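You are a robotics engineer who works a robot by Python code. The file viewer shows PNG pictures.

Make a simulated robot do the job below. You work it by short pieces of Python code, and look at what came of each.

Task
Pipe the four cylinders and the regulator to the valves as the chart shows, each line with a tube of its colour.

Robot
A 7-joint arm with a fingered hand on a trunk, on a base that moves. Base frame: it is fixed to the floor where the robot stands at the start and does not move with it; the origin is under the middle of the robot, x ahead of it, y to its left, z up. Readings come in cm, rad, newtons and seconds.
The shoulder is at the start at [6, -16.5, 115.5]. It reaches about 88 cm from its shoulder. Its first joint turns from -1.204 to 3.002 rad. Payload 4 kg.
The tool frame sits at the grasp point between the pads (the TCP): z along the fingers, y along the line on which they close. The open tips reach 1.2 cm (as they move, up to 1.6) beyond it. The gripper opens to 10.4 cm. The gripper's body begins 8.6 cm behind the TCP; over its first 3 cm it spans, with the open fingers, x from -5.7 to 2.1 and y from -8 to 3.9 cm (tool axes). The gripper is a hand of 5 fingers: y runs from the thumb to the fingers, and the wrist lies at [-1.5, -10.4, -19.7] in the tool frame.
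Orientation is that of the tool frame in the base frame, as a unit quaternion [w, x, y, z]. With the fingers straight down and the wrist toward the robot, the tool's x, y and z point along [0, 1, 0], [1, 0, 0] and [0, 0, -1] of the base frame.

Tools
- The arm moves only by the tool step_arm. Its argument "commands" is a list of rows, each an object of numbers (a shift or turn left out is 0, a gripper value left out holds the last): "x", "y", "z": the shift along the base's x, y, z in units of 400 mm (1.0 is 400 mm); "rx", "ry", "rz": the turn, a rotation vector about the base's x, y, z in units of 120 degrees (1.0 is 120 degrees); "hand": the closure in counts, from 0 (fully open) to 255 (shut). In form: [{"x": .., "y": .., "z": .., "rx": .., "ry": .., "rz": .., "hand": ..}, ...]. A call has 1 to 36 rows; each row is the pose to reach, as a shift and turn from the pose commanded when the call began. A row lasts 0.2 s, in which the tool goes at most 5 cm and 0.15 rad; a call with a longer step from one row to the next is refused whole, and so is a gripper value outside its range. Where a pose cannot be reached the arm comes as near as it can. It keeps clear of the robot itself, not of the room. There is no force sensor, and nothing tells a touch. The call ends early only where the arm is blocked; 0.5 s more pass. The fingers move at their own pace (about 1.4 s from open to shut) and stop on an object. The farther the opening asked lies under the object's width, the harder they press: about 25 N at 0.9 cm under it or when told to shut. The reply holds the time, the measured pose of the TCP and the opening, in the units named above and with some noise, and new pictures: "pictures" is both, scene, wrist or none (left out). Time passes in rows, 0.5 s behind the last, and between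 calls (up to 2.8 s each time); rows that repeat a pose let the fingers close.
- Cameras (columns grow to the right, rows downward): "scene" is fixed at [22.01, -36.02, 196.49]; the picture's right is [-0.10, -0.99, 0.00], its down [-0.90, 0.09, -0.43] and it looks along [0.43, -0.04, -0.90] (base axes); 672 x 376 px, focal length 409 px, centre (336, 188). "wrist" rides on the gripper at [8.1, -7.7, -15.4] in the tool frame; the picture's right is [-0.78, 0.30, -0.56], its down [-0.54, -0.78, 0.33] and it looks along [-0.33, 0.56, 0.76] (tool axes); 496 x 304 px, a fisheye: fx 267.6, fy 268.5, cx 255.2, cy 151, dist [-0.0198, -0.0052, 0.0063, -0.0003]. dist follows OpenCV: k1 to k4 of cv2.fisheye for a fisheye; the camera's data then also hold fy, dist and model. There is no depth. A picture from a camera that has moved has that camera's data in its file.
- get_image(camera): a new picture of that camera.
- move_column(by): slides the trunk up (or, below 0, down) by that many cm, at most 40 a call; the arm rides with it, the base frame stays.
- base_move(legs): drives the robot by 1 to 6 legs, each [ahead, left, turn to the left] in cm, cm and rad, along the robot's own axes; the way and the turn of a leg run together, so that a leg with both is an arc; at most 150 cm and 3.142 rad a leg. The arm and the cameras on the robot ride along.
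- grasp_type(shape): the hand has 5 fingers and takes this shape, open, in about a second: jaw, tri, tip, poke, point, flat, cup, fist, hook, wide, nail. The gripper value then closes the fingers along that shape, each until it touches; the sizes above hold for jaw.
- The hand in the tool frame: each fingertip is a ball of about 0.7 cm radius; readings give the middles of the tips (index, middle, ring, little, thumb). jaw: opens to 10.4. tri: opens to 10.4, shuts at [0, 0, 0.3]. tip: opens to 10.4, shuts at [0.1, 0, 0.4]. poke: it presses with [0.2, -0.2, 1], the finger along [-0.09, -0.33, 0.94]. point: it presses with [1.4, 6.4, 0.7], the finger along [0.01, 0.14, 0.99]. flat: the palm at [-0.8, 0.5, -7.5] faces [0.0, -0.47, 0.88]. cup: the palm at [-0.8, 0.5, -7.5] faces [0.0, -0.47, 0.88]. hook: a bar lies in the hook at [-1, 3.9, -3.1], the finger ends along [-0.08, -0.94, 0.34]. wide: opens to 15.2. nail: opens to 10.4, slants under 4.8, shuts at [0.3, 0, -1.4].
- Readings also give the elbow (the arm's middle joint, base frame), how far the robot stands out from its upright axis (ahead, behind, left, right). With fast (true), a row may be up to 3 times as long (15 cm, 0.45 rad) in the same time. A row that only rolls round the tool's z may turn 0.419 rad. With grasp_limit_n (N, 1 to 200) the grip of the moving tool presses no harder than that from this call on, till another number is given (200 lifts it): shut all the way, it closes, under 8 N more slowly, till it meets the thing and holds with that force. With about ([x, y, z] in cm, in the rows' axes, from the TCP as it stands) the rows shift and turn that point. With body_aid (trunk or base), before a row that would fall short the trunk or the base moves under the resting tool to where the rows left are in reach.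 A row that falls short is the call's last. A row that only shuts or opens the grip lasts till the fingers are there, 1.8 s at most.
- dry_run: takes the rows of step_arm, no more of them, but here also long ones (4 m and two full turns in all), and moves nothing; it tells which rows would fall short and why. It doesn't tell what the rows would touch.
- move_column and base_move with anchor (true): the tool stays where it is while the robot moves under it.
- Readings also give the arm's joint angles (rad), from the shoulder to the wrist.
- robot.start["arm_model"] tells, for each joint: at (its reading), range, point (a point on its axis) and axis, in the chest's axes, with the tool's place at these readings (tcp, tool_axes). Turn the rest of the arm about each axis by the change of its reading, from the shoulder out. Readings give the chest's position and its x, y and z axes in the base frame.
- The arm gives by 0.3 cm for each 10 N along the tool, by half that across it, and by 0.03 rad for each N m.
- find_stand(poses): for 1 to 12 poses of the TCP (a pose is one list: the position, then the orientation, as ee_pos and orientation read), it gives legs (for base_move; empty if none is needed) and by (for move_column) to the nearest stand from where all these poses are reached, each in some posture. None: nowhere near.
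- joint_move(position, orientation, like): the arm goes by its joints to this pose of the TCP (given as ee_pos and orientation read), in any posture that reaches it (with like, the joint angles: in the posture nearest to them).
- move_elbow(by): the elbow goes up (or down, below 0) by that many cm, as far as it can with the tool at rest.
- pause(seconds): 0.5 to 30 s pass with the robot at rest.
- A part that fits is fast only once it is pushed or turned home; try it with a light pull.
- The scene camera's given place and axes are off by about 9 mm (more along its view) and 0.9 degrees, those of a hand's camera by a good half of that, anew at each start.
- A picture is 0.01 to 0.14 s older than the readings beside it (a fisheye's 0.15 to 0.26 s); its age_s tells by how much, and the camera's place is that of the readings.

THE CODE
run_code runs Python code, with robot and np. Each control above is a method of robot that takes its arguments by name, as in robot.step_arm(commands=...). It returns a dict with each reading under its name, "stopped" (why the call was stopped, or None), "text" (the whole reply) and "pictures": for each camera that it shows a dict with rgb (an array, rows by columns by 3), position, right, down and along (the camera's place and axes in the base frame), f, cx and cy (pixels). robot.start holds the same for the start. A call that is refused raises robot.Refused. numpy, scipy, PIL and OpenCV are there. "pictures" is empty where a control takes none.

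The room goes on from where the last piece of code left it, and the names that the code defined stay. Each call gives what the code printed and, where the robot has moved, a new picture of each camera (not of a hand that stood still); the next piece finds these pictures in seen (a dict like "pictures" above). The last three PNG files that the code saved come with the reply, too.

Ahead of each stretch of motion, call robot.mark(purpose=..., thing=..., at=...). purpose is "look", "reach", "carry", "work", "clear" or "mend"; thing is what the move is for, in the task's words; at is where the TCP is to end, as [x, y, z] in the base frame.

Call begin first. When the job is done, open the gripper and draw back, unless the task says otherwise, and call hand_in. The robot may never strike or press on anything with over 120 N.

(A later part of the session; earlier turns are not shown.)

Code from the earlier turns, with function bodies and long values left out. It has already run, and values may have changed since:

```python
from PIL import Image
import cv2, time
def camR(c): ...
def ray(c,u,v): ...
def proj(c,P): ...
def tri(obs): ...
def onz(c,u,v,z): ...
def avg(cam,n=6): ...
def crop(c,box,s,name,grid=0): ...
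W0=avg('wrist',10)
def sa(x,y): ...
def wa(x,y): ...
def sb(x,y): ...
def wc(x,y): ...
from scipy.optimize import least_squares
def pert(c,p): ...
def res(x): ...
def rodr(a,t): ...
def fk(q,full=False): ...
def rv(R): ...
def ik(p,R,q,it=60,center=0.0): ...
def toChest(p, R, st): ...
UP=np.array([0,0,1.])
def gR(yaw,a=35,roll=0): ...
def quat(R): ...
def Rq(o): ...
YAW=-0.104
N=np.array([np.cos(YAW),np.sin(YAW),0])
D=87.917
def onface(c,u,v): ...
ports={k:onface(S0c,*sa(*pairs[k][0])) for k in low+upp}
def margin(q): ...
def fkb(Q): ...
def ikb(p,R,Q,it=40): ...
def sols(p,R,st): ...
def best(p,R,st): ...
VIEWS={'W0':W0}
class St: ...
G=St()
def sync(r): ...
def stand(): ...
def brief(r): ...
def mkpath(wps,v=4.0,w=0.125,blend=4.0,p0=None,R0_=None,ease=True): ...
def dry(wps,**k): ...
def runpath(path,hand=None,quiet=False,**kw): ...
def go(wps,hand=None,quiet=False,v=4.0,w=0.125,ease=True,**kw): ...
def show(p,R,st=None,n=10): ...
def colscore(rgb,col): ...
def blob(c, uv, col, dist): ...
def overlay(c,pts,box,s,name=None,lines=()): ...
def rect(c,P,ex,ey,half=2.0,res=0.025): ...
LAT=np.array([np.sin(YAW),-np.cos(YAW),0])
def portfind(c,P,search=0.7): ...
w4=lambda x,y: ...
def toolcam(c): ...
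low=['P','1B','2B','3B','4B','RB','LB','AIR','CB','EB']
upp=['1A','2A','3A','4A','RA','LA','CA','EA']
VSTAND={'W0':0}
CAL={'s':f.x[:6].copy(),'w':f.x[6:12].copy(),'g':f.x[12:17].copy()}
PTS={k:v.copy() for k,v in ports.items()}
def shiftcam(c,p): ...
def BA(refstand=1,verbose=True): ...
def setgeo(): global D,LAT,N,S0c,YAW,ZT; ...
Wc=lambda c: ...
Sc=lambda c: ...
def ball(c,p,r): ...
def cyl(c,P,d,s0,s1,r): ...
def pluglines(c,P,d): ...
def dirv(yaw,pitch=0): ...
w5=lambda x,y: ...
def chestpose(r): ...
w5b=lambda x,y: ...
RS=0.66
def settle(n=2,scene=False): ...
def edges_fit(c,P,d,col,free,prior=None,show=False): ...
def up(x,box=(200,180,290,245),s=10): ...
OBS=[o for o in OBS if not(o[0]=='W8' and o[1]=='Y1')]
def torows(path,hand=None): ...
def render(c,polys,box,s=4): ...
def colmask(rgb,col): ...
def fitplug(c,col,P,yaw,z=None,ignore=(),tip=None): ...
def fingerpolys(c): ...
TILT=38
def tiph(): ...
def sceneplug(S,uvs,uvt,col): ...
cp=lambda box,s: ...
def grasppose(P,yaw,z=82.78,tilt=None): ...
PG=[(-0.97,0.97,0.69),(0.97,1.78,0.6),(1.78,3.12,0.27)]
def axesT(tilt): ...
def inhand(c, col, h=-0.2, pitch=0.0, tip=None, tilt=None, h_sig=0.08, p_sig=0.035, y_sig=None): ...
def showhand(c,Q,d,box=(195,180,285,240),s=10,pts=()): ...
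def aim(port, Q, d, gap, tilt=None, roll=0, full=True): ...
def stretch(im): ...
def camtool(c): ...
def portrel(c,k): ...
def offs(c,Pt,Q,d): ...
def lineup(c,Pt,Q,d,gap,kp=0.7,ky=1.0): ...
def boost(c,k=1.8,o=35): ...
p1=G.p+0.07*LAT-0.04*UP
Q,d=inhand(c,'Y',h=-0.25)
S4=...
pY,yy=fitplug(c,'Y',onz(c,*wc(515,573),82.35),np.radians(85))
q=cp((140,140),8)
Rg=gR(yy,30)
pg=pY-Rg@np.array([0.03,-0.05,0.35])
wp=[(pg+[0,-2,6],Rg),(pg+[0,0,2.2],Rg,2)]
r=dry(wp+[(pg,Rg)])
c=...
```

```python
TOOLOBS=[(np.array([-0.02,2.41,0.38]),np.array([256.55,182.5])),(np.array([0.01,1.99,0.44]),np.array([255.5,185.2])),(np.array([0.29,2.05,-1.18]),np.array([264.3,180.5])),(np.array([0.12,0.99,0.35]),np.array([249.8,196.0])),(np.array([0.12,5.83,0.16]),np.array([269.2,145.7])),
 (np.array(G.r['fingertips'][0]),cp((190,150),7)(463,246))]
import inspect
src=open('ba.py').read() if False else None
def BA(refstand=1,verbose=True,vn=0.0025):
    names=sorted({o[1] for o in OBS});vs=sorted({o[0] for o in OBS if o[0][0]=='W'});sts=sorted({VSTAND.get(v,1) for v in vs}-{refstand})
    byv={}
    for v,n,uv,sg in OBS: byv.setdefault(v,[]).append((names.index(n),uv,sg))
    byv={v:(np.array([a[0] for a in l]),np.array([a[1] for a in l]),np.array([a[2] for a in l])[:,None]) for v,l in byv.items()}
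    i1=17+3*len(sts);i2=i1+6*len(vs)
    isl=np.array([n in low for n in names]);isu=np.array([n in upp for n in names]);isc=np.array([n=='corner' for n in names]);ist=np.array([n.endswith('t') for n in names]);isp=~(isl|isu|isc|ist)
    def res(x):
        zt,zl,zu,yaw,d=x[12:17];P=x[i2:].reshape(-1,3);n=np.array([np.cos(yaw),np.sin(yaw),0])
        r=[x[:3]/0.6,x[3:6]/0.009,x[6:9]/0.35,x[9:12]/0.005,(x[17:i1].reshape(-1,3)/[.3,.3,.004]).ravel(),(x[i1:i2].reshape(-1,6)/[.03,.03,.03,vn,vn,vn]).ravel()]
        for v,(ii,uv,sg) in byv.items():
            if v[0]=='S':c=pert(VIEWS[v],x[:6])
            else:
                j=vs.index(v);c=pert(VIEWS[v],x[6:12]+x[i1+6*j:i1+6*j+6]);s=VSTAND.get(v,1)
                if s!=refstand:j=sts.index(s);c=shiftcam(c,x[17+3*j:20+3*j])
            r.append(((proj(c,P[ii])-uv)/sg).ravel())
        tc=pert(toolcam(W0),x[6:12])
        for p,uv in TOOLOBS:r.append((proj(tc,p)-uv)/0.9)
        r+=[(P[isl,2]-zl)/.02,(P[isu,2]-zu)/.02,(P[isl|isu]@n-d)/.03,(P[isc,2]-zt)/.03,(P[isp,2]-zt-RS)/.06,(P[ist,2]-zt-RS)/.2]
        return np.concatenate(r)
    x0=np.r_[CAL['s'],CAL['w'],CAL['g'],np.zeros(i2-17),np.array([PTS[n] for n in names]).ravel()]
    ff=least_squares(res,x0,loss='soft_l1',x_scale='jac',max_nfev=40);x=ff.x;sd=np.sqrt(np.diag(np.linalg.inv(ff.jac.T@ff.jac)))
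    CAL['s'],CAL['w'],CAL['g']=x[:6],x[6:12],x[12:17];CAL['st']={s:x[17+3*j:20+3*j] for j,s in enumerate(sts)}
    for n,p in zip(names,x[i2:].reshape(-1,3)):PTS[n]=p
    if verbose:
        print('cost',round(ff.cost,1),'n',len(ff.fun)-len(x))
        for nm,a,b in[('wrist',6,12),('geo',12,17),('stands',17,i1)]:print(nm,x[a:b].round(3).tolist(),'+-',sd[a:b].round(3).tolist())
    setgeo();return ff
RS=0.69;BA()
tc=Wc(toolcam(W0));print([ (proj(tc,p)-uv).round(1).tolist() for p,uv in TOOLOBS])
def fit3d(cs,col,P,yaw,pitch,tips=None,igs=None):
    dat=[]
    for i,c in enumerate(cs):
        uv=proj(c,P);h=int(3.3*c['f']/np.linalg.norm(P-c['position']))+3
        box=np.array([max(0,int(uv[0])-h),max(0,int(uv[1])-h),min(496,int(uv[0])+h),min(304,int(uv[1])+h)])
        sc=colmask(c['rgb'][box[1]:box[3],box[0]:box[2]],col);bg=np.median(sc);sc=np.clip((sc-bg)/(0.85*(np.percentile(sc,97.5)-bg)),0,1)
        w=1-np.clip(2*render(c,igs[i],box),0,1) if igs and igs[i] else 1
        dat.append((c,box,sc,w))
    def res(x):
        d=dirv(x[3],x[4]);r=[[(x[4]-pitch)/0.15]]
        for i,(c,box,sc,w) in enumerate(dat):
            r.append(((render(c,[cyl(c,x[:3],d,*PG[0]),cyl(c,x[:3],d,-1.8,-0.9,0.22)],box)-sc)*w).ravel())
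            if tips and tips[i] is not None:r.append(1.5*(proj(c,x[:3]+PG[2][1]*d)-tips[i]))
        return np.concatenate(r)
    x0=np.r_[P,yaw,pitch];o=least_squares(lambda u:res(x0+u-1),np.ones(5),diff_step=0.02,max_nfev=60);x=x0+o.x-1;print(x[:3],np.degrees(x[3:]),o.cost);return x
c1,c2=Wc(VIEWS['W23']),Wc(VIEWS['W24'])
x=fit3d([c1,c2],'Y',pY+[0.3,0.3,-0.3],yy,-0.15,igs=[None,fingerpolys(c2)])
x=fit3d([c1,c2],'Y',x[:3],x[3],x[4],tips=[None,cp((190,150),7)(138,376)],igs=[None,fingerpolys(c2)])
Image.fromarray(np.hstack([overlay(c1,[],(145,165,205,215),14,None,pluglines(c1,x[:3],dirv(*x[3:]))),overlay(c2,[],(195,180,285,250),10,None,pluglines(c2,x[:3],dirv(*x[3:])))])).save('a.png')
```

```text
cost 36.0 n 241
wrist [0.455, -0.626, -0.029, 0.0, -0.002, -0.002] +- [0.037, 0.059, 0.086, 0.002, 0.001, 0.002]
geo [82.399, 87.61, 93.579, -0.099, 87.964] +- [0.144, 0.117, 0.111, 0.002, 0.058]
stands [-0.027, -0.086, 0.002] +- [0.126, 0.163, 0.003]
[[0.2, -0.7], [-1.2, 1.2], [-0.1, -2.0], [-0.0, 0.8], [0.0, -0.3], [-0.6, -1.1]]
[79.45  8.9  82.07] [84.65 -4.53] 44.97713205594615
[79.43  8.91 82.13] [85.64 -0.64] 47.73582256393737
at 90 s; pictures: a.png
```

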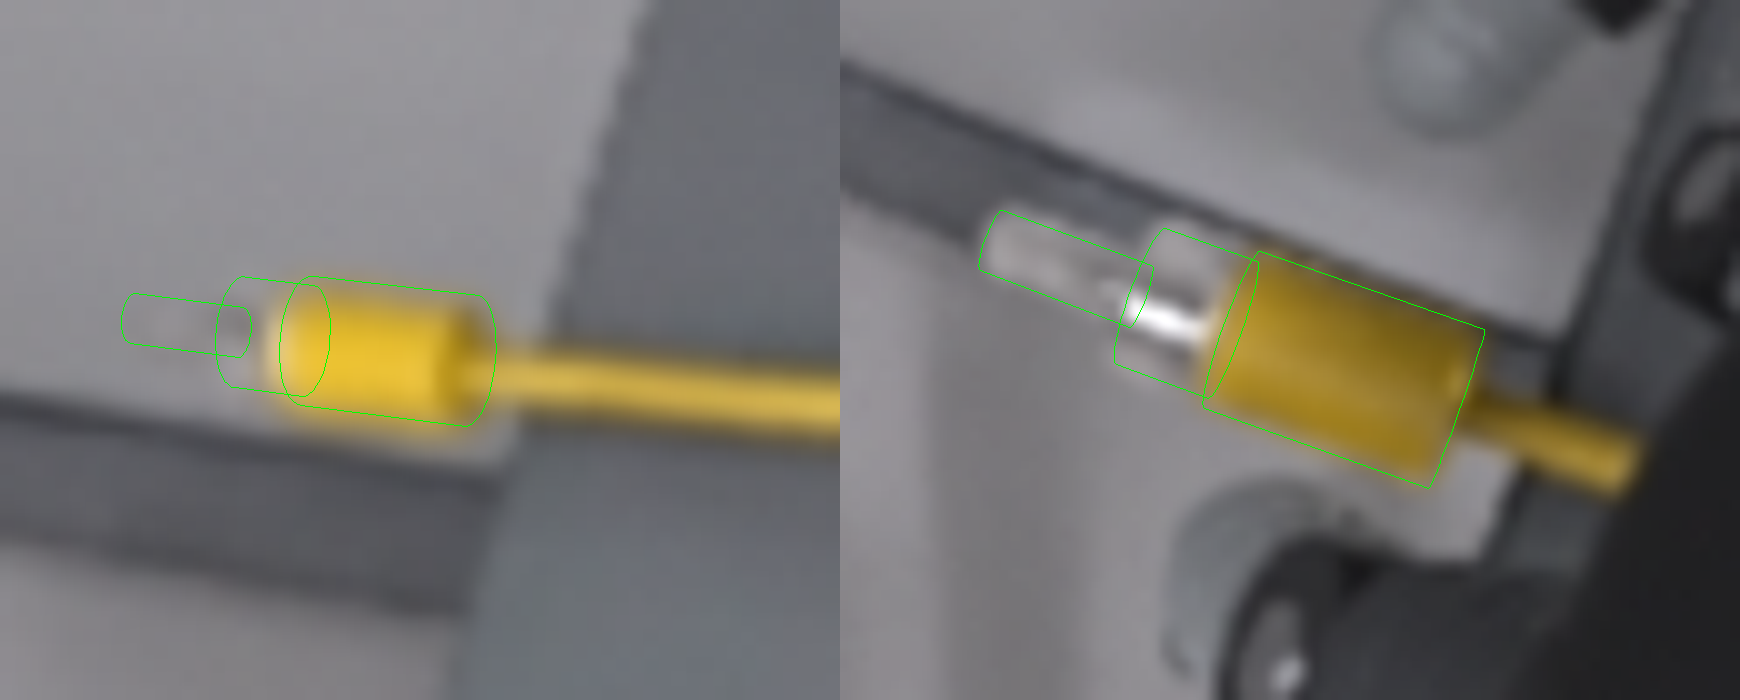

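```python
uvc=proj(c2,x[:3]);pY=onz(c2,*uvc,82.25);yy=x[3];print(pY)
Rg=gR(yy,TILT-4);pg=pY-Rg@np.array([0.03,-0.05,0.35])
go([(pg,Rg)],v=1.0,w=0.05);print(tiph())
c=VIEWS['W25']=settle(2)
i1=overlay(Wc(c),[],(195,160,295,250),8,None,pluglines(Wc(c),pY,dirv(yy,-0.07)))
G.r=robot.step_arm(commands=torows([(G.p,G.R)]*3,[255]*3),grasp_limit_n=8);brief(G.r);print(G.r['fingertips'])
c=VIEWS['W26']=settle(2);print(G.r['ee_pos'],G.r['finger_gap'],G.r['fingertips'],tiph())
i2=overlay(Wc(c),[],(195,160,295,250),8,None,pluglines(Wc(c),pY,dirv(yy,-0.07)))
Image.fromarray(np.hstack([i1,i2])).save('a.png')
Q,d=inhand(c,'Y',h=-0.25);Q3,d3=inhand(VIEWS['W19'],'Y',h=-0.25)
```

```text
[79.39  8.91 82.25]
t 91.1 pos [79.47, 8.66, 82.62] gap 3.01 stopped None q [0.873, 0.284, -0.949, 1.319, 0.632, -0.878, 1.096] base [11.66, 1.06, -0.003] chestz 115.62
  err [ 0.05 -0.02  0.1 ] 0.007
[82.24, 82.4]
t 93.7 pos [79.47, 8.66, 82.66] gap 0.81 stopped None q [0.873, 0.284, -0.949, 1.321, 0.632, -0.88, 1.098] base [11.66, 1.06, -0.003] chestz 115.62
[[0.11, 0.84, 0.36], [-0.82, -0.22, -5.58], [-2.51, -0.62, -6.31], [-3.49, -0.8, -6.89], [0.03, -1.43, 0.37]]
[79.47, 8.66, 82.65] 0.81 [[0.11, 0.84, 0.36], [-0.84, -0.31, -5.93], [-2.51, -0.57, -6.54], [-3.76, -0.53, -7.0], [0.03, -1.43, 0.37]] [82.41, 82.36]
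in hand fwd,right,up [ 0.23 -0.39 -0.28] yaw,pitch deg [-5.38  1.55] cost 6.3
in hand fwd,right,up [ 0.31 -0.07 -0.29] yaw,pitch deg [-4.19  1.19] cost 8.0
at 94 s; pictures: scene, wrist, a.png
```

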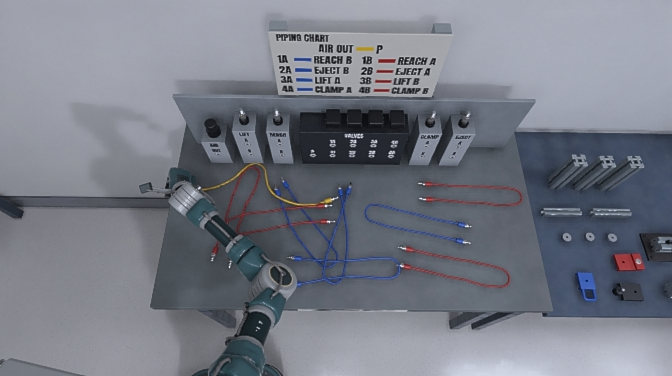

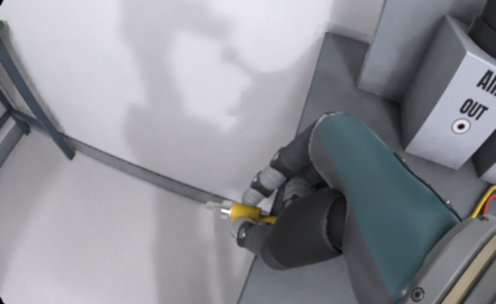

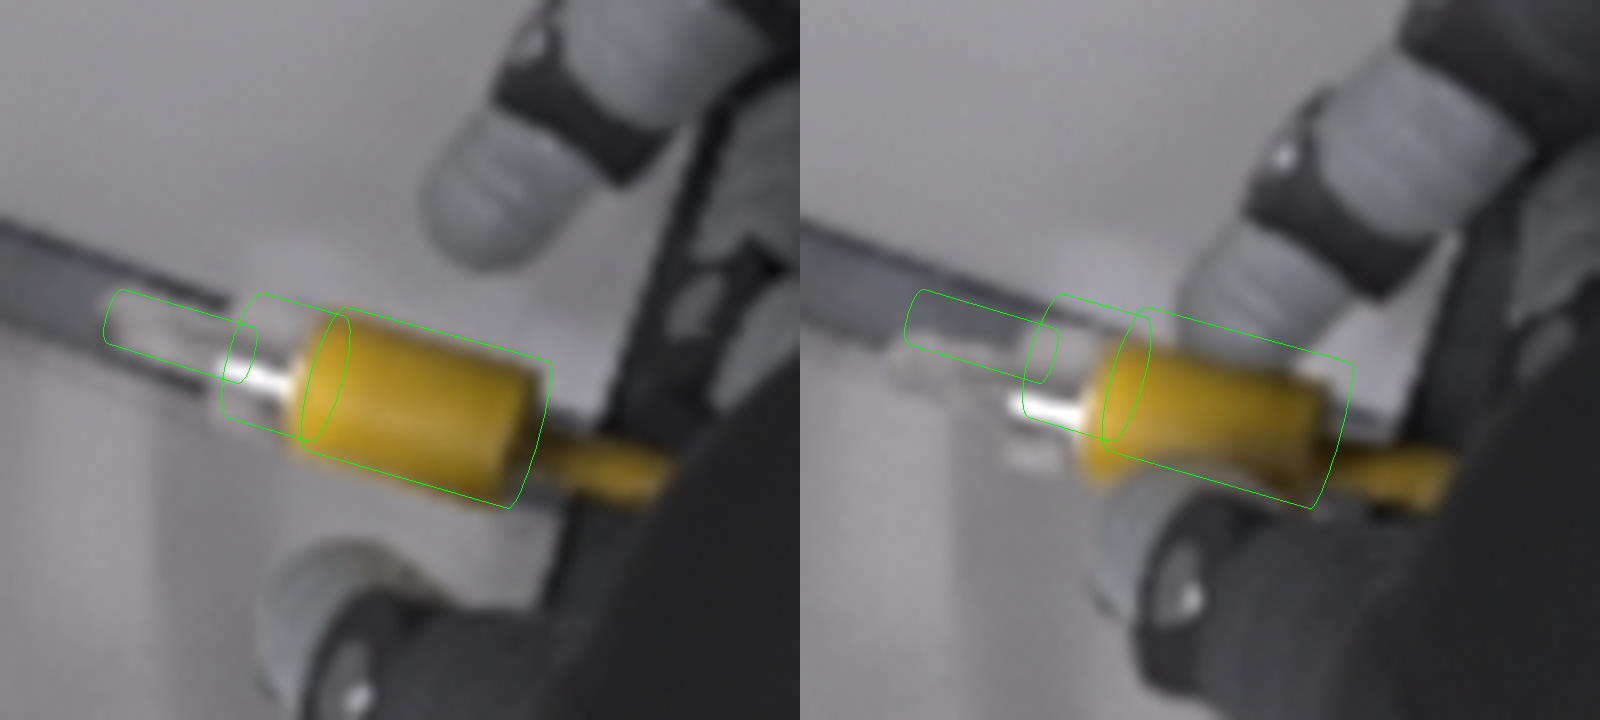

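```python
rsave=G.r
for vn,ti,th,tilt in [('W8',[0.12,0.99,0.35],[0,-1.11,0.25],38),('W9',[0.12,0.99,0.35],[0,-1.11,0.25],38),('W14',[0.1,0.95,0.43],[-0.05,-1.38,0.28],38),('W15',[0.1,0.95,0.43],[-0.05,-1.38,0.28],38),('W19',[0.07,1.15,0.4],[0.11,-1.17,0.28],38),('W21',[0.07,1.15,0.4],[0.11,-1.17,0.28],38),('W26',[0.11,0.84,0.36],[0.03,-1.43,0.37],38)]:
    G.r={'fingertips':[ti,ti,ti,ti,th]};m=(np.array(ti)+th)/2;dT,yT,uT=axesT(38)
    Q,d=inhand(VIEWS[vn],'Y',h=m@uT,h_sig=0.01,p_sig=0.005);print('   ',vn,'tips above axis by about',round((m@yT-Q@yT)/0.445,2),'axial',round((m-Q)@dT,2))
G.r=rsave
c=settle(3);VIEWS['W27']=c;print(G.r['finger_gap'],G.r['fingertips']);Q,d=inhand(c,'Y',h=-0.25)
Image.fromarray(np.vstack([np.hstack([crop(VIEWS[v],(225,175,285,240),8,None) for v in vs]) for vs in (['W9','W15','W19','W27'],)])).save('a.png')
```

```text
in hand fwd,right,up [-0.05  0.15 -0.2 ] yaw,pitch deg [15.67  0.01] cost 5.8
    W8 tips above axis by about -0.48 axial 0.28
in hand fwd,right,up [-0.02 -0.21 -0.2 ] yaw,pitch deg [-2.02  0.02] cost 7.1
    W9 tips above axis by about 0.35 axial 0.25
in hand fwd,right,up [ 0.23 -0.32 -0.26] yaw,pitch deg [-1.9   0.01] cost 2.3
    W14 tips above axis by about 0.23 axial 0.0
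in hand fwd,right,up [ 0.21 -0.38 -0.26] yaw,pitch deg [-1.24  0.02] cost 50.3
    W15 tips above axis by about 0.38 axial 0.03
in hand fwd,right,up [ 0.28 -0.15 -0.21] yaw,pitch deg [-2.41  0.03] cost 3.4
    W19 tips above axis by about 0.31 axial 0.0
in hand fwd,right,up [ 0.27 -0.18 -0.21] yaw,pitch deg [-1.7   0.06] cost 9.1
    W21 tips above axis by about 0.38 axial 0.01
in hand fwd,right,up [ 0.22 -0.4  -0.25] yaw,pitch deg [-5.63  0.04] cost 6.7
    W26 tips above axis by about 0.24 axial 0.06
0.81 [[0.11, 0.84, 0.36], [-0.8, -0.17, -5.94], [-2.47, -0.51, -6.46], [-3.68, -0.52, -7.11], [0.03, -1.43, 0.37]]
in hand fwd,right,up [ 0.24 -0.39 -0.28] yaw,pitch deg [-5.63  1.58] cost 6.5
at 95 s; pictures: scene, wrist, a.png
```

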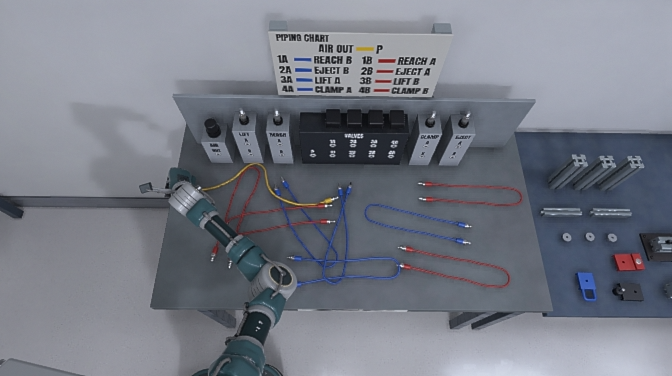

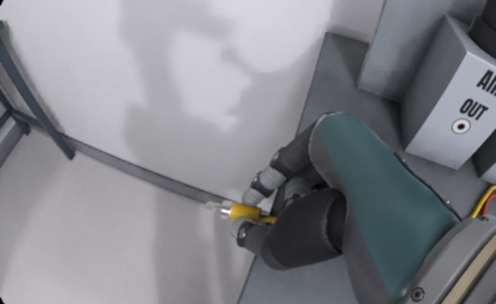

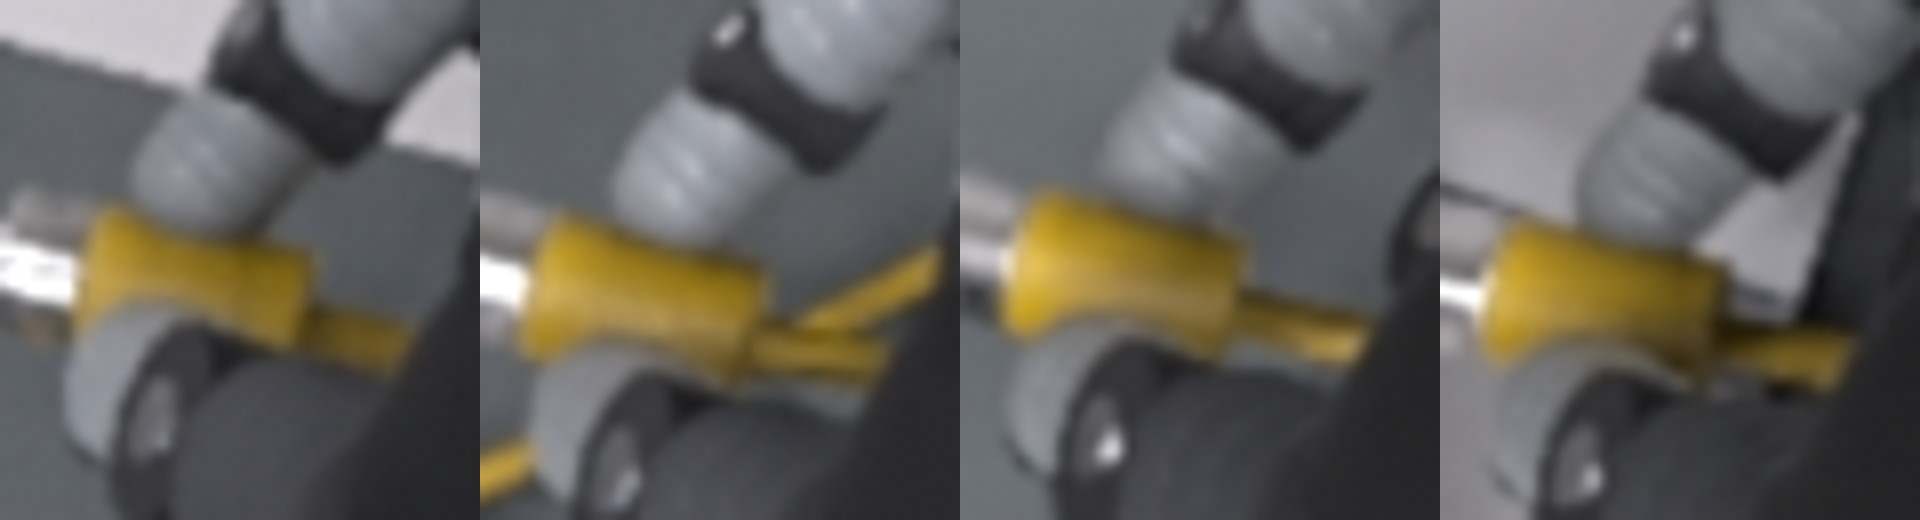

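```python
robot.mark(purpose="carry",thing="yellow tube, first end, to AIR OUT",at=(ports['AIR']-2*N).tolist())
pp,Rp=aim(ports['AIR'],Q,d,1.2)
wp=[(G.p+[0,-0.5,3],G.R,1.5),(pp-4*N+[0,2,1.5],gR(YAW+0.4,TILT)),(pp,Rp,1.5)]
r=dry(wp+[(pp+3*N,Rp)])
def measure(k,col,n=5,h=-0.25,img=True,name=None,**kw):
    c=settle(n);G.c=c
    if name:VIEWS[name]=c
    print('gap',G.r['finger_gap'],'tips',G.r['fingertips'][0],G.r['fingertips'][4],'tcp err (ahead,right,up)',np.array([N,LAT,UP])@(np.array(G.r['ee_pos'])-G.p))
    G.Q,G.d=inhand(c,col,h=h,**kw);G.Pt,uv=portrel(c,k);offs(c,G.Pt,G.Q,G.d)
    im=showhand(boost(c),G.Q,G.d,(175,180,270,235),9,[uv])
    if img:Image.fromarray(im).save('a.png')
    return im
if 'every row' in r['text']:
    go(wp,v=3,w=0.11);measure('AIR','Y',name='W28')
```

```text
18 rows: every row is in reach
fingertips at the last pose, as now bent (base frame): [[86.2, -8.6, 87.6], [82.0, -6.7, 92.2], [80.4, -6.0, 91.6], [79.1, -5.8, 91.4], [86.5, -6.3, 87.6]]
t 99.2 pos [83.06, -7.31, 87.81] gap 0.96 stopped None q [0.979, -0.028, -0.78, 1.012, -0.274, -1.866, 2.419] base [11.66, 1.06, -0.003] chestz 115.57
  err [ 0.01  0.07 -0.09] 0.006
gap 0.96 tips [0.11, 0.84, 0.36] [-0.08, -1.38, 0.18] tcp err (ahead,right,up) [-0.   -0.11 -0.08]
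in hand fwd,right,up [ 0.2  -0.32 -0.28] yaw,pitch deg [-5.87  1.57] cost 3.7
port AIR score 47 px off [-0.59 -0.12]
tip->port: ahead,right,up [ 1.43 -0.03 -0.  ]  axis yaw(right),pitch deg [-0.2  -0.29]
at 100 s; pictures: scene, wrist, a.png
```

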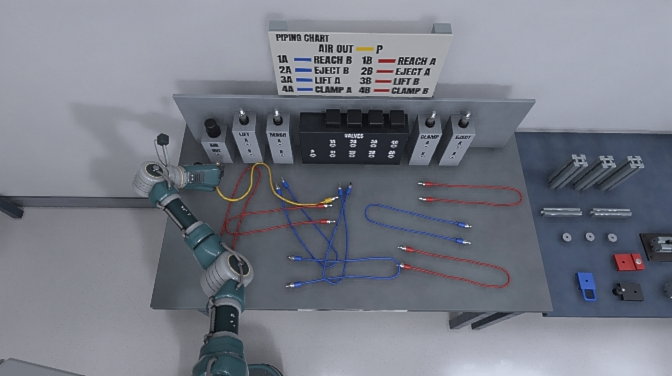

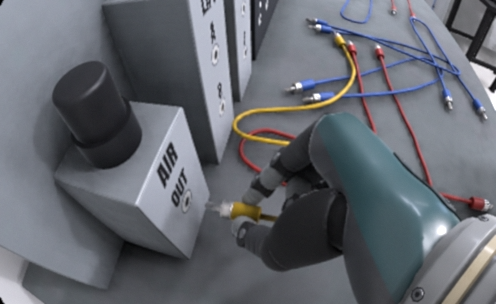

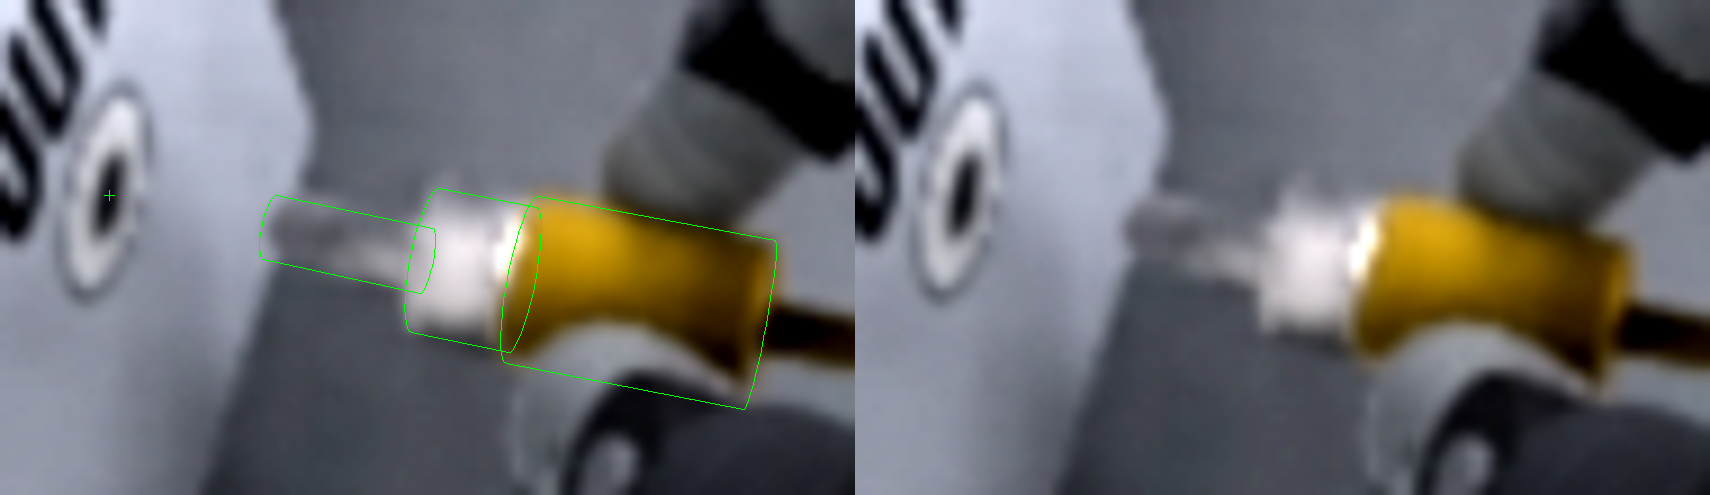

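```python
def cyl2(c,P,d,s,r):
    a=np.cross(d,[.1,.2,.97]);a/=np.linalg.norm(a);b=np.cross(d,a);t=np.linspace(0,2*np.pi,40)
    return proj(c,P+s*d+r*(np.cos(t)[:,None]*a+np.sin(t)[:,None]*b))
def showhand(c,Q,d,box=(195,180,285,240),s=10,pts=()):
    tc=Wc(toolcam(c));return np.hstack([overlay(tc|{'rgb':c['rgb']},pts,box,s,None,pluglines(tc,Q,d)+[cyl2(tc,Q,d,PG[0][0],PG[0][2])]),crop(c,box,s,None)])
def shift(c0,c1,box=(226,196,268,216)):
    # motion of the held sleeve between two pictures, in px, and its turn
    f=lambda c:cv2.GaussianBlur(colmask(c['rgb'],G.col).astype(np.float32),(0,0),0.7)[box[1]-6:box[3]+6,box[0]-4:box[2]+4]
    M=np.eye(2,3,dtype=np.float32)
    try:cc,M=cv2.findTransformECC(f(c0),f(c1),M,cv2.MOTION_EUCLIDEAN,(3,80,1e-5),None,1)
    except cv2.error:return np.array([9,9,9.])
    ctr=np.array([23,18,1.]);return np.r_[M@ctr-ctr[:2],np.degrees(np.arctan2(M[1,0],M[0,0]))]
G.col='Y'
robot.mark(purpose="work",thing="yellow tube end into AIR OUT",at=(G.p+2.8*N).tolist())
p1,R1=lineup(G.c,G.Pt,G.Q,G.d,0.2,kp=0,ky=0);go([(p1,R1)],v=0.7,quiet=True)
ims=[measure('AIR','Y',3)];c0=G.c
for i in range(4):
    go([(G.p+0.15*N,G.R)],quiet=True,ease=False);ims.append(measure('AIR','Y',3));s=shift(c0,G.c);print('  step',i,'sleeve shift',s)
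    if np.hypot(*s[:2])>0.6 or abs(s[2])>1.5:break
Image.fromarray(np.vstack([ims[0],ims[-1]])).save('a.png')
```

```text
tip->port: ahead,right,up [ 1.43 -0.03 -0.  ]  axis yaw(right),pitch deg [-0.2  -0.29]
gap 0.96 tips [0.11, 0.84, 0.36] [-0.08, -1.38, 0.18] tcp err (ahead,right,up) [-0.17 -0.1   0.03]
in hand fwd,right,up [ 0.2  -0.33 -0.27] yaw,pitch deg [-5.37  1.46] cost 3.1
port AIR score 28 px off [-2.29  0.52]
tip->port: ahead,right,up [ 0.21 -0.07 -0.1 ]  axis yaw(right),pitch deg [ 0.33 -0.36]
gap 0.8 tips [0.11, 0.84, 0.36] [-0.03, -1.49, 0.32] tcp err (ahead,right,up) [-0.06 -0.04 -0.06]
in hand fwd,right,up [ 0.24 -0.35 -0.29] yaw,pitch deg [-5.04  2.06] cost 7.7
port AIR score 29 px off [-1.22  1.85]
tip->port: ahead,right,up [ 0.03 -0.03 -0.12]  axis yaw(right),pitch deg [0.65 0.2 ]
  step 0 sleeve shift [-0.55  0.48  0.39]
at 103 s; pictures: scene, wrist, a.png
```

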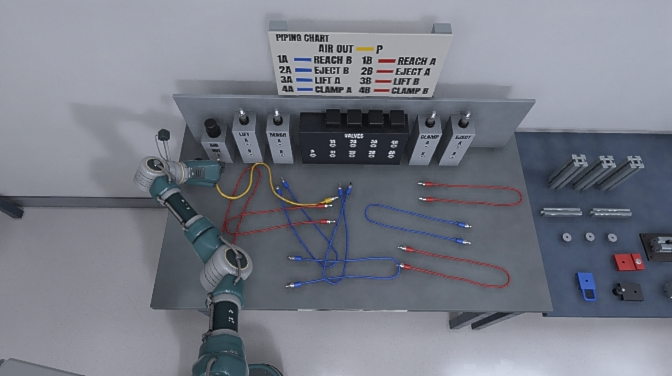

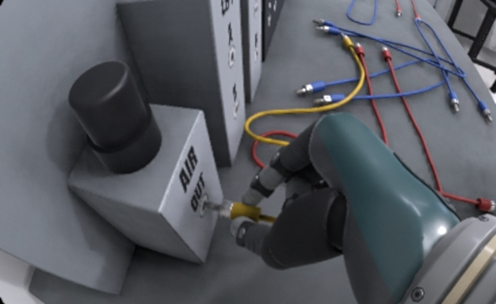

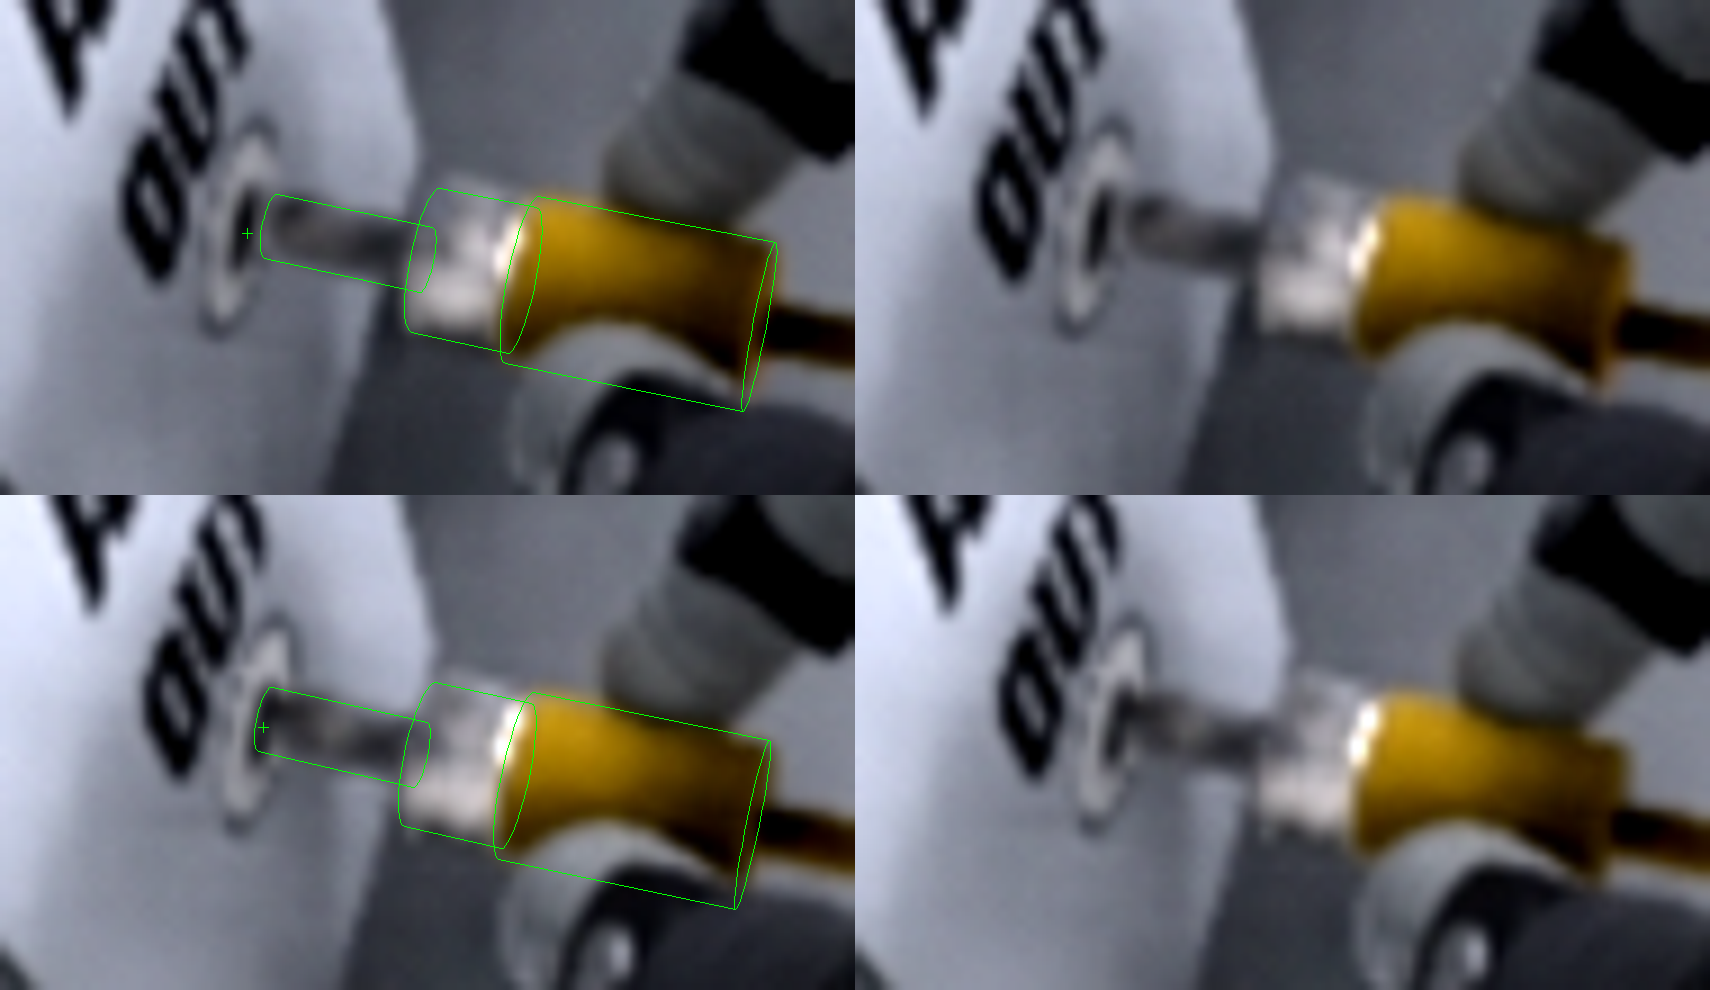

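```python
def look(n=2):
    c=settle(n);G.c=c
    print('gap',G.r['finger_gap'],'tips',G.r['fingertips'][0],G.r['fingertips'][4],'tcp err',np.array([N,LAT,UP])@(np.array(G.r['ee_pos'])-G.p),'tcp to face',round(D-np.array(G.r['ee_pos'])@N,2))
    return np.array(crop(boost(c),(185,180,275,235),7,None))
c0=G.c;ims=[]
for i in range(6):
    go([(G.p+0.15*N,G.R)],quiet=True,ease=False);ims.append(look());s=shift(c0,G.c);print('  step',i,'sleeve shift',s)
    if s[0]>1.0 or abs(s[1])>1.2 or abs(s[2])>2.5:break
def sheet(ims,name='a.png',n=3):
    ims=list(ims)
    while len(ims)%n and len(ims)>n:ims.append(ims[0]*0)
    Image.fromarray(np.vstack([np.hstack(ims[i:i+n]) for i in range(0,len(ims),n)])).save(name)
sheet(ims)
```

```text
gap 0.8 tips [0.11, 0.84, 0.36] [-0.03, -1.49, 0.32] tcp err [-0.17 -0.03 -0.15] tcp to face 3.23
  step 0 sleeve shift [0.89 0.09 0.08]
gap 0.93 tips [0.11, 0.84, 0.36] [-0.04, -1.42, 0.24] tcp err [-0.1  -0.02 -0.04] tcp to face 3.01
  step 1 sleeve shift [ 2.1   0.06 -0.28]
at 105 s; pictures: scene, wrist, a.png
```

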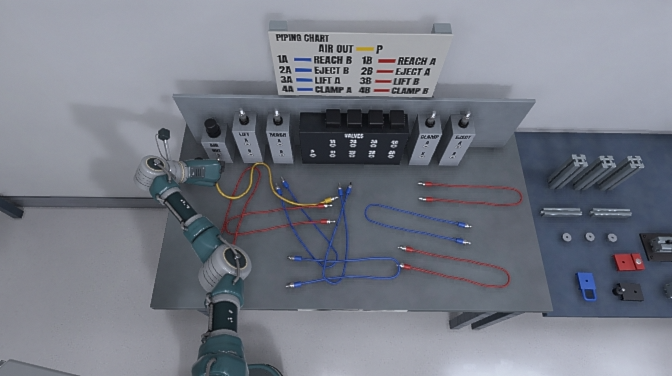

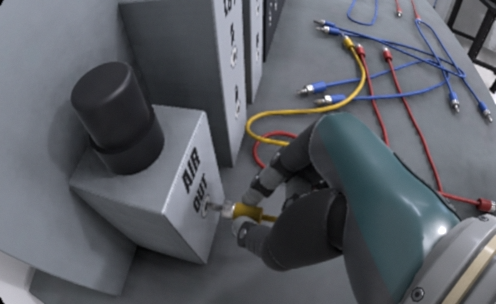

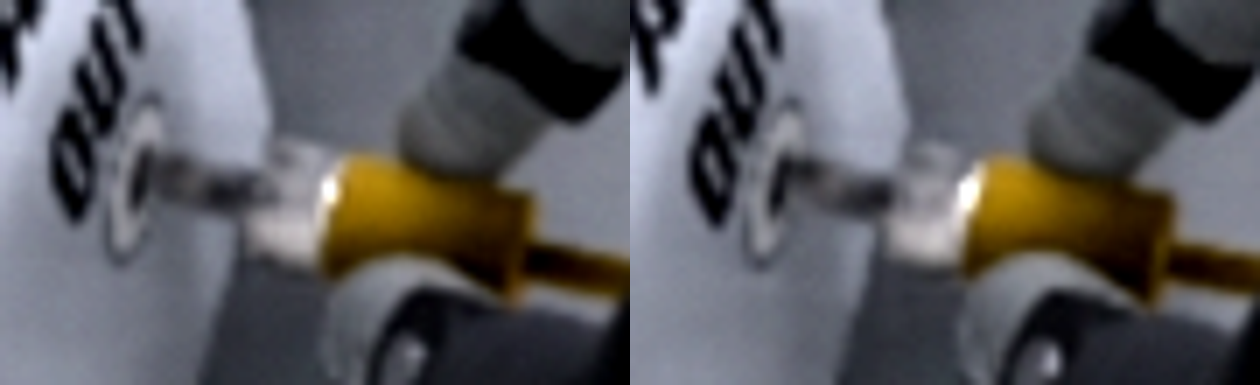

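```python
c=avg('wrist',6);VIEWS['W29']=c;tc=Wc(toolcam(c))
Q,d=inhand(c,'Y',h=-0.25)
cc=Wc(c)
def facering(cc,P,r):
    t=np.linspace(0,2*np.pi,40);return proj(cc,P+r*(np.cos(t)[:,None]*LAT+np.sin(t)[:,None]*UP))
box=(190,190,240,228)
i1=overlay(boost(c,2.2,40),[],box,18,None,pluglines(tc,Q,d)+[facering(cc,ports['AIR'],.35),facering(cc,ports['AIR'],.9)])
Image.fromarray(np.hstack([i1,crop(boost(c,2.2,40),box,18,None)])).save('a.png')
go([(G.p-0.4*N,G.R)],quiet=True,ease=False);look();print(shift(c0,G.c))
```

```text
in hand fwd,right,up [ 0.06 -0.36 -0.28] yaw,pitch deg [-5.44  1.79] cost 6.3
gap 0.93 tips [0.11, 0.84, 0.36] [0.09, -1.4, 0.17] tcp err [ 0.09  0.01 -0.08] tcp to face 3.22
[ 1.04 -0.18  0.36]
at 107 s; pictures: scene, wrist, a.png
```

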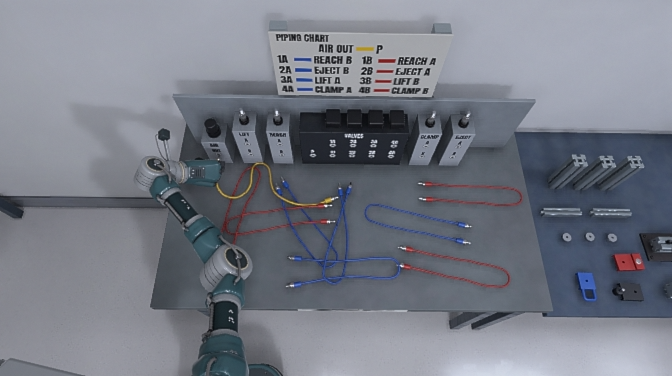

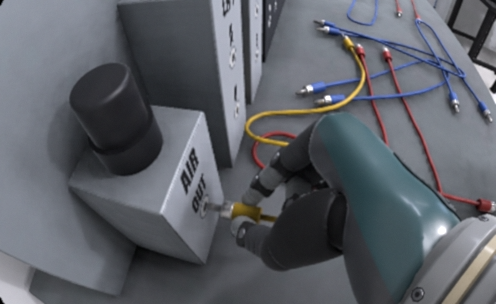

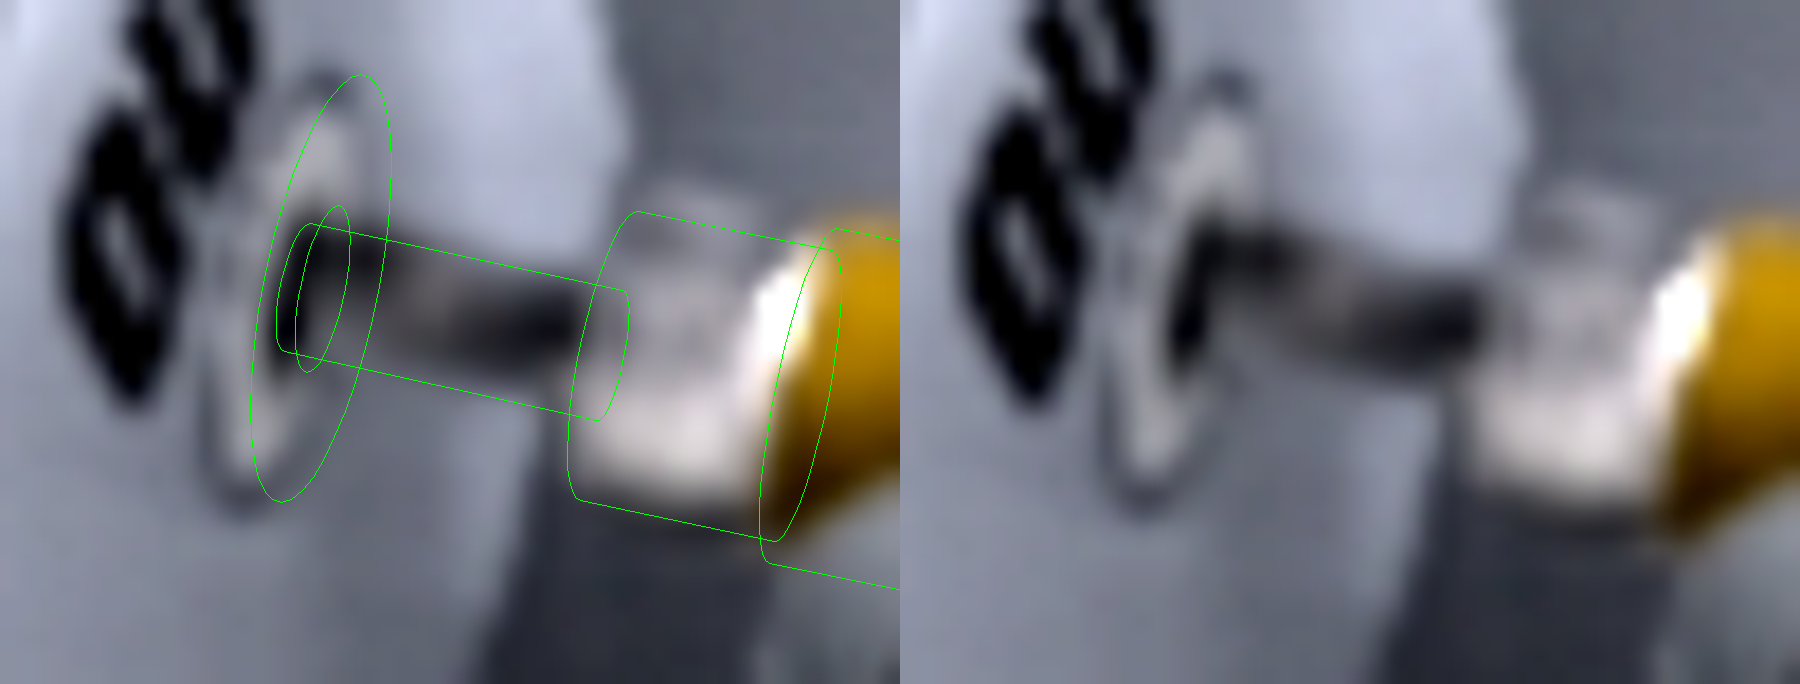

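```python
def tcpF():
    p=np.array(G.r['ee_pos'])-ports[G.k];return np.array([p@N,p@LAT,p[2]])
G.k='AIR';print('was',tcpF())
go([(G.p-0.25*N,G.R,0.3),(G.p-0.25*N+0.4*UP-0.15*LAT,G.R,0.3)],quiet=True,ease=False);ims=[look()];c0=G.c;print(tcpF())
for i in range(5):
    go([(G.p+0.17*N,G.R)],quiet=True,ease=False);ims.append(look());s=shift(c0,G.c);print('  step',i,'sleeve shift',s,tcpF())
    if s[0]>1.2 or abs(s[1])>1.2 or abs(s[2])>2.5:break
sheet(ims)
```

```text
was [-3.21  0.34  0.2 ]
gap 0.92 tips [0.11, 0.84, 0.36] [0.09, -1.4, 0.17] tcp err [ 0.06 -0.04 -0.07] tcp to face 3.5
[-3.49  0.14  0.61]
gap 0.92 tips [0.11, 0.84, 0.36] [0.06, -1.39, 0.29] tcp err [ 0.2  -0.15 -0.  ] tcp to face 3.19
  step 0 sleeve shift [-0.   -0.01 -0.17] [-3.18  0.03  0.68]
gap 0.84 tips [0.11, 0.84, 0.36] [-0.04, -1.41, 0.24] tcp err [ 0.07 -0.1   0.02] tcp to face 3.15
  step 1 sleeve shift [ 0.28  0.37 -2.11] [-3.15  0.08  0.7 ]
gap 0.84 tips [0.11, 0.84, 0.36] [-0.04, -1.41, 0.24] tcp err [ 0.08 -0.05  0.03] tcp to face 2.97
  step 2 sleeve shift [ 0.58  0.39 -3.96] [-2.96  0.12  0.71]
at 112 s; pictures: scene, wrist, a.png
```

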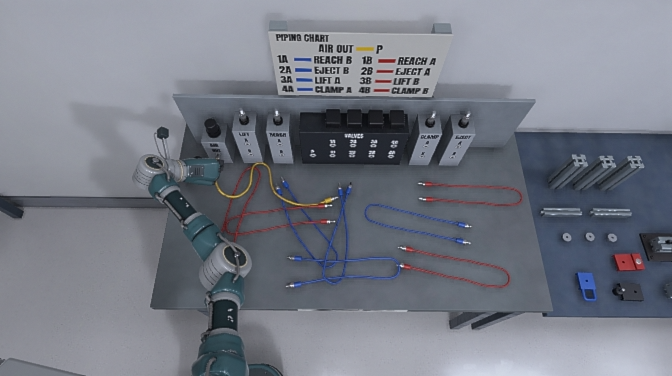

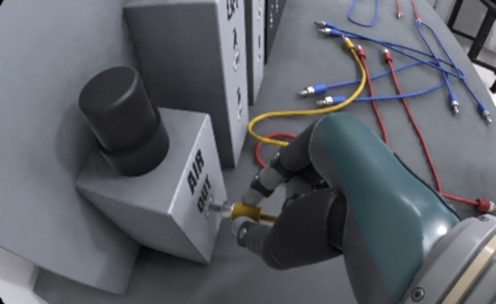

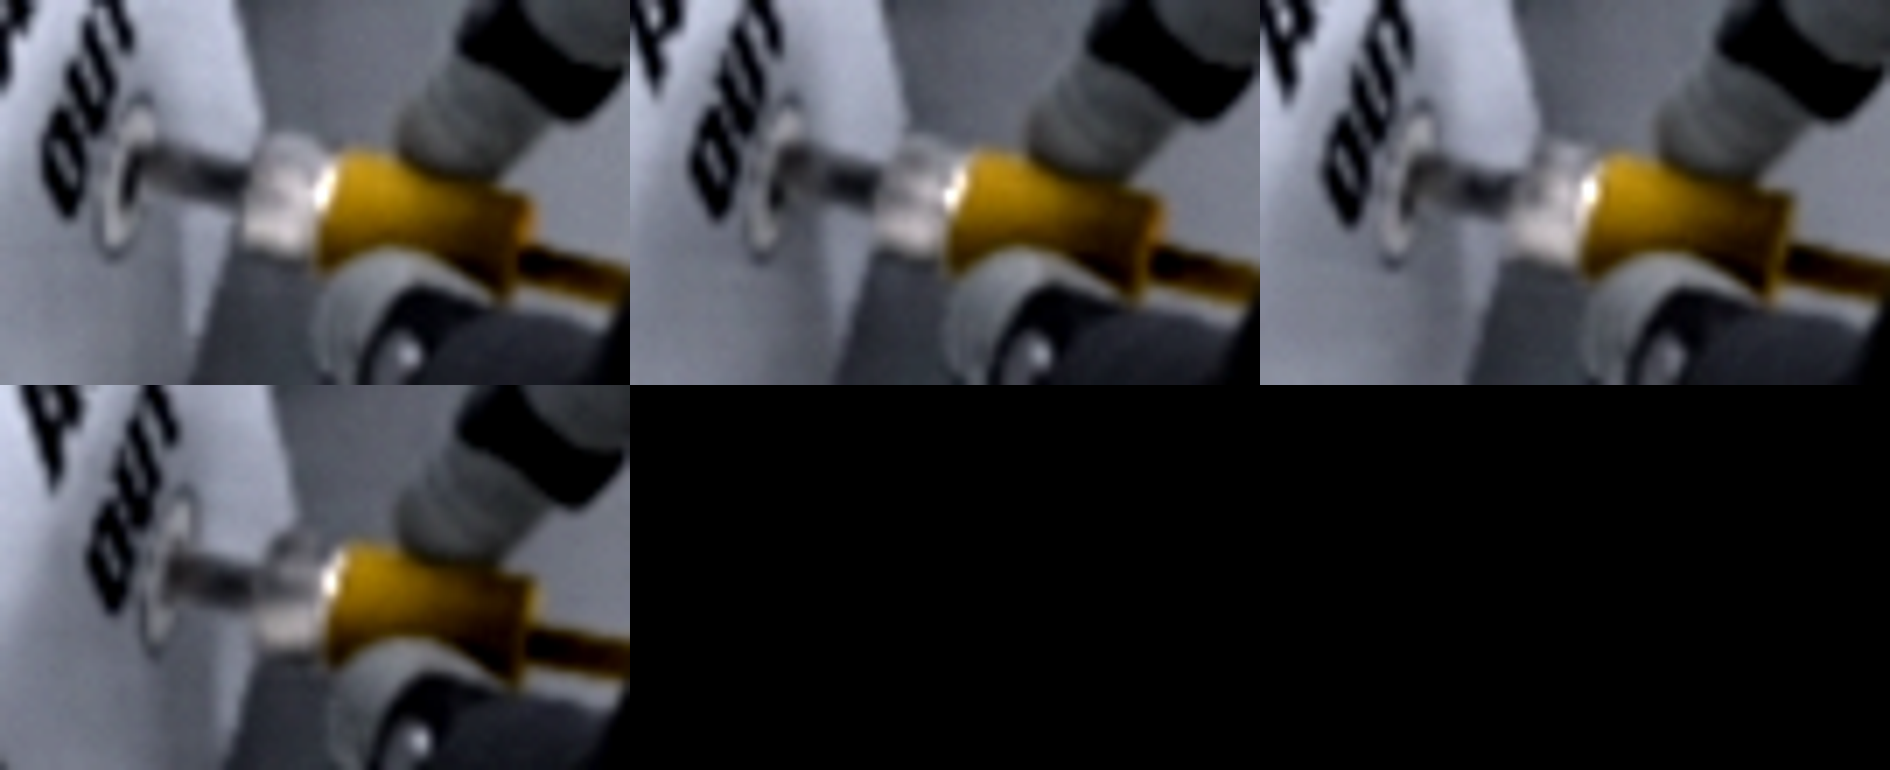

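```python
ims=[];s0=shift(c0,G.c)
for i in range(6):
    go([(G.p+0.17*N-(0.1*LAT if i==0 else 0),G.R)],quiet=True,ease=False);ims.append(look());s=shift(c0,G.c);print('  step',i,'sleeve shift',s,tcpF())
    if s[0]>1.8 or abs(s[1])>1.5 or abs(s[2])>7:break
sheet(ims)
```

```text
gap 0.84 tips [0.11, 0.84, 0.36] [0.03, -1.29, 0.36] tcp err [-0.02 -0.01  0.05] tcp to face 2.9
  step 0 sleeve shift [ 0.57  0.25 -3.72] [-2.9   0.07  0.73]
gap 0.84 tips [0.11, 0.84, 0.36] [0.03, -1.29, 0.36] tcp err [-0.12  0.03  0.06] tcp to face 2.83
  step 1 sleeve shift [ 0.75  0.28 -3.77] [-2.82  0.11  0.74]
gap 0.84 tips [0.11, 0.84, 0.36] [0.03, -1.29, 0.36] tcp err [-0.1  -0.23  0.09] tcp to face 2.64
  step 2 sleeve shift [ 1.53  0.36 -3.12] [-2.64 -0.15  0.77]
gap 0.81 tips [0.11, 0.84, 0.36] [0.03, -1.29, 0.36] tcp err [-0.18 -0.12 -0.05] tcp to face 2.55
  step 3 sleeve shift [ 1.27  0.23 -3.13] [-2.55 -0.05  0.63]
gap 0.8 tips [0.11, 0.84, 0.36] [0.03, -1.29, 0.36] tcp err [-0.21  0.05 -0.06] tcp to face 2.4
  step 4 sleeve shift [ 2.35  0.26 -2.57] [-2.4   0.13  0.62]
at 118 s; pictures: scene, wrist, a.png
```

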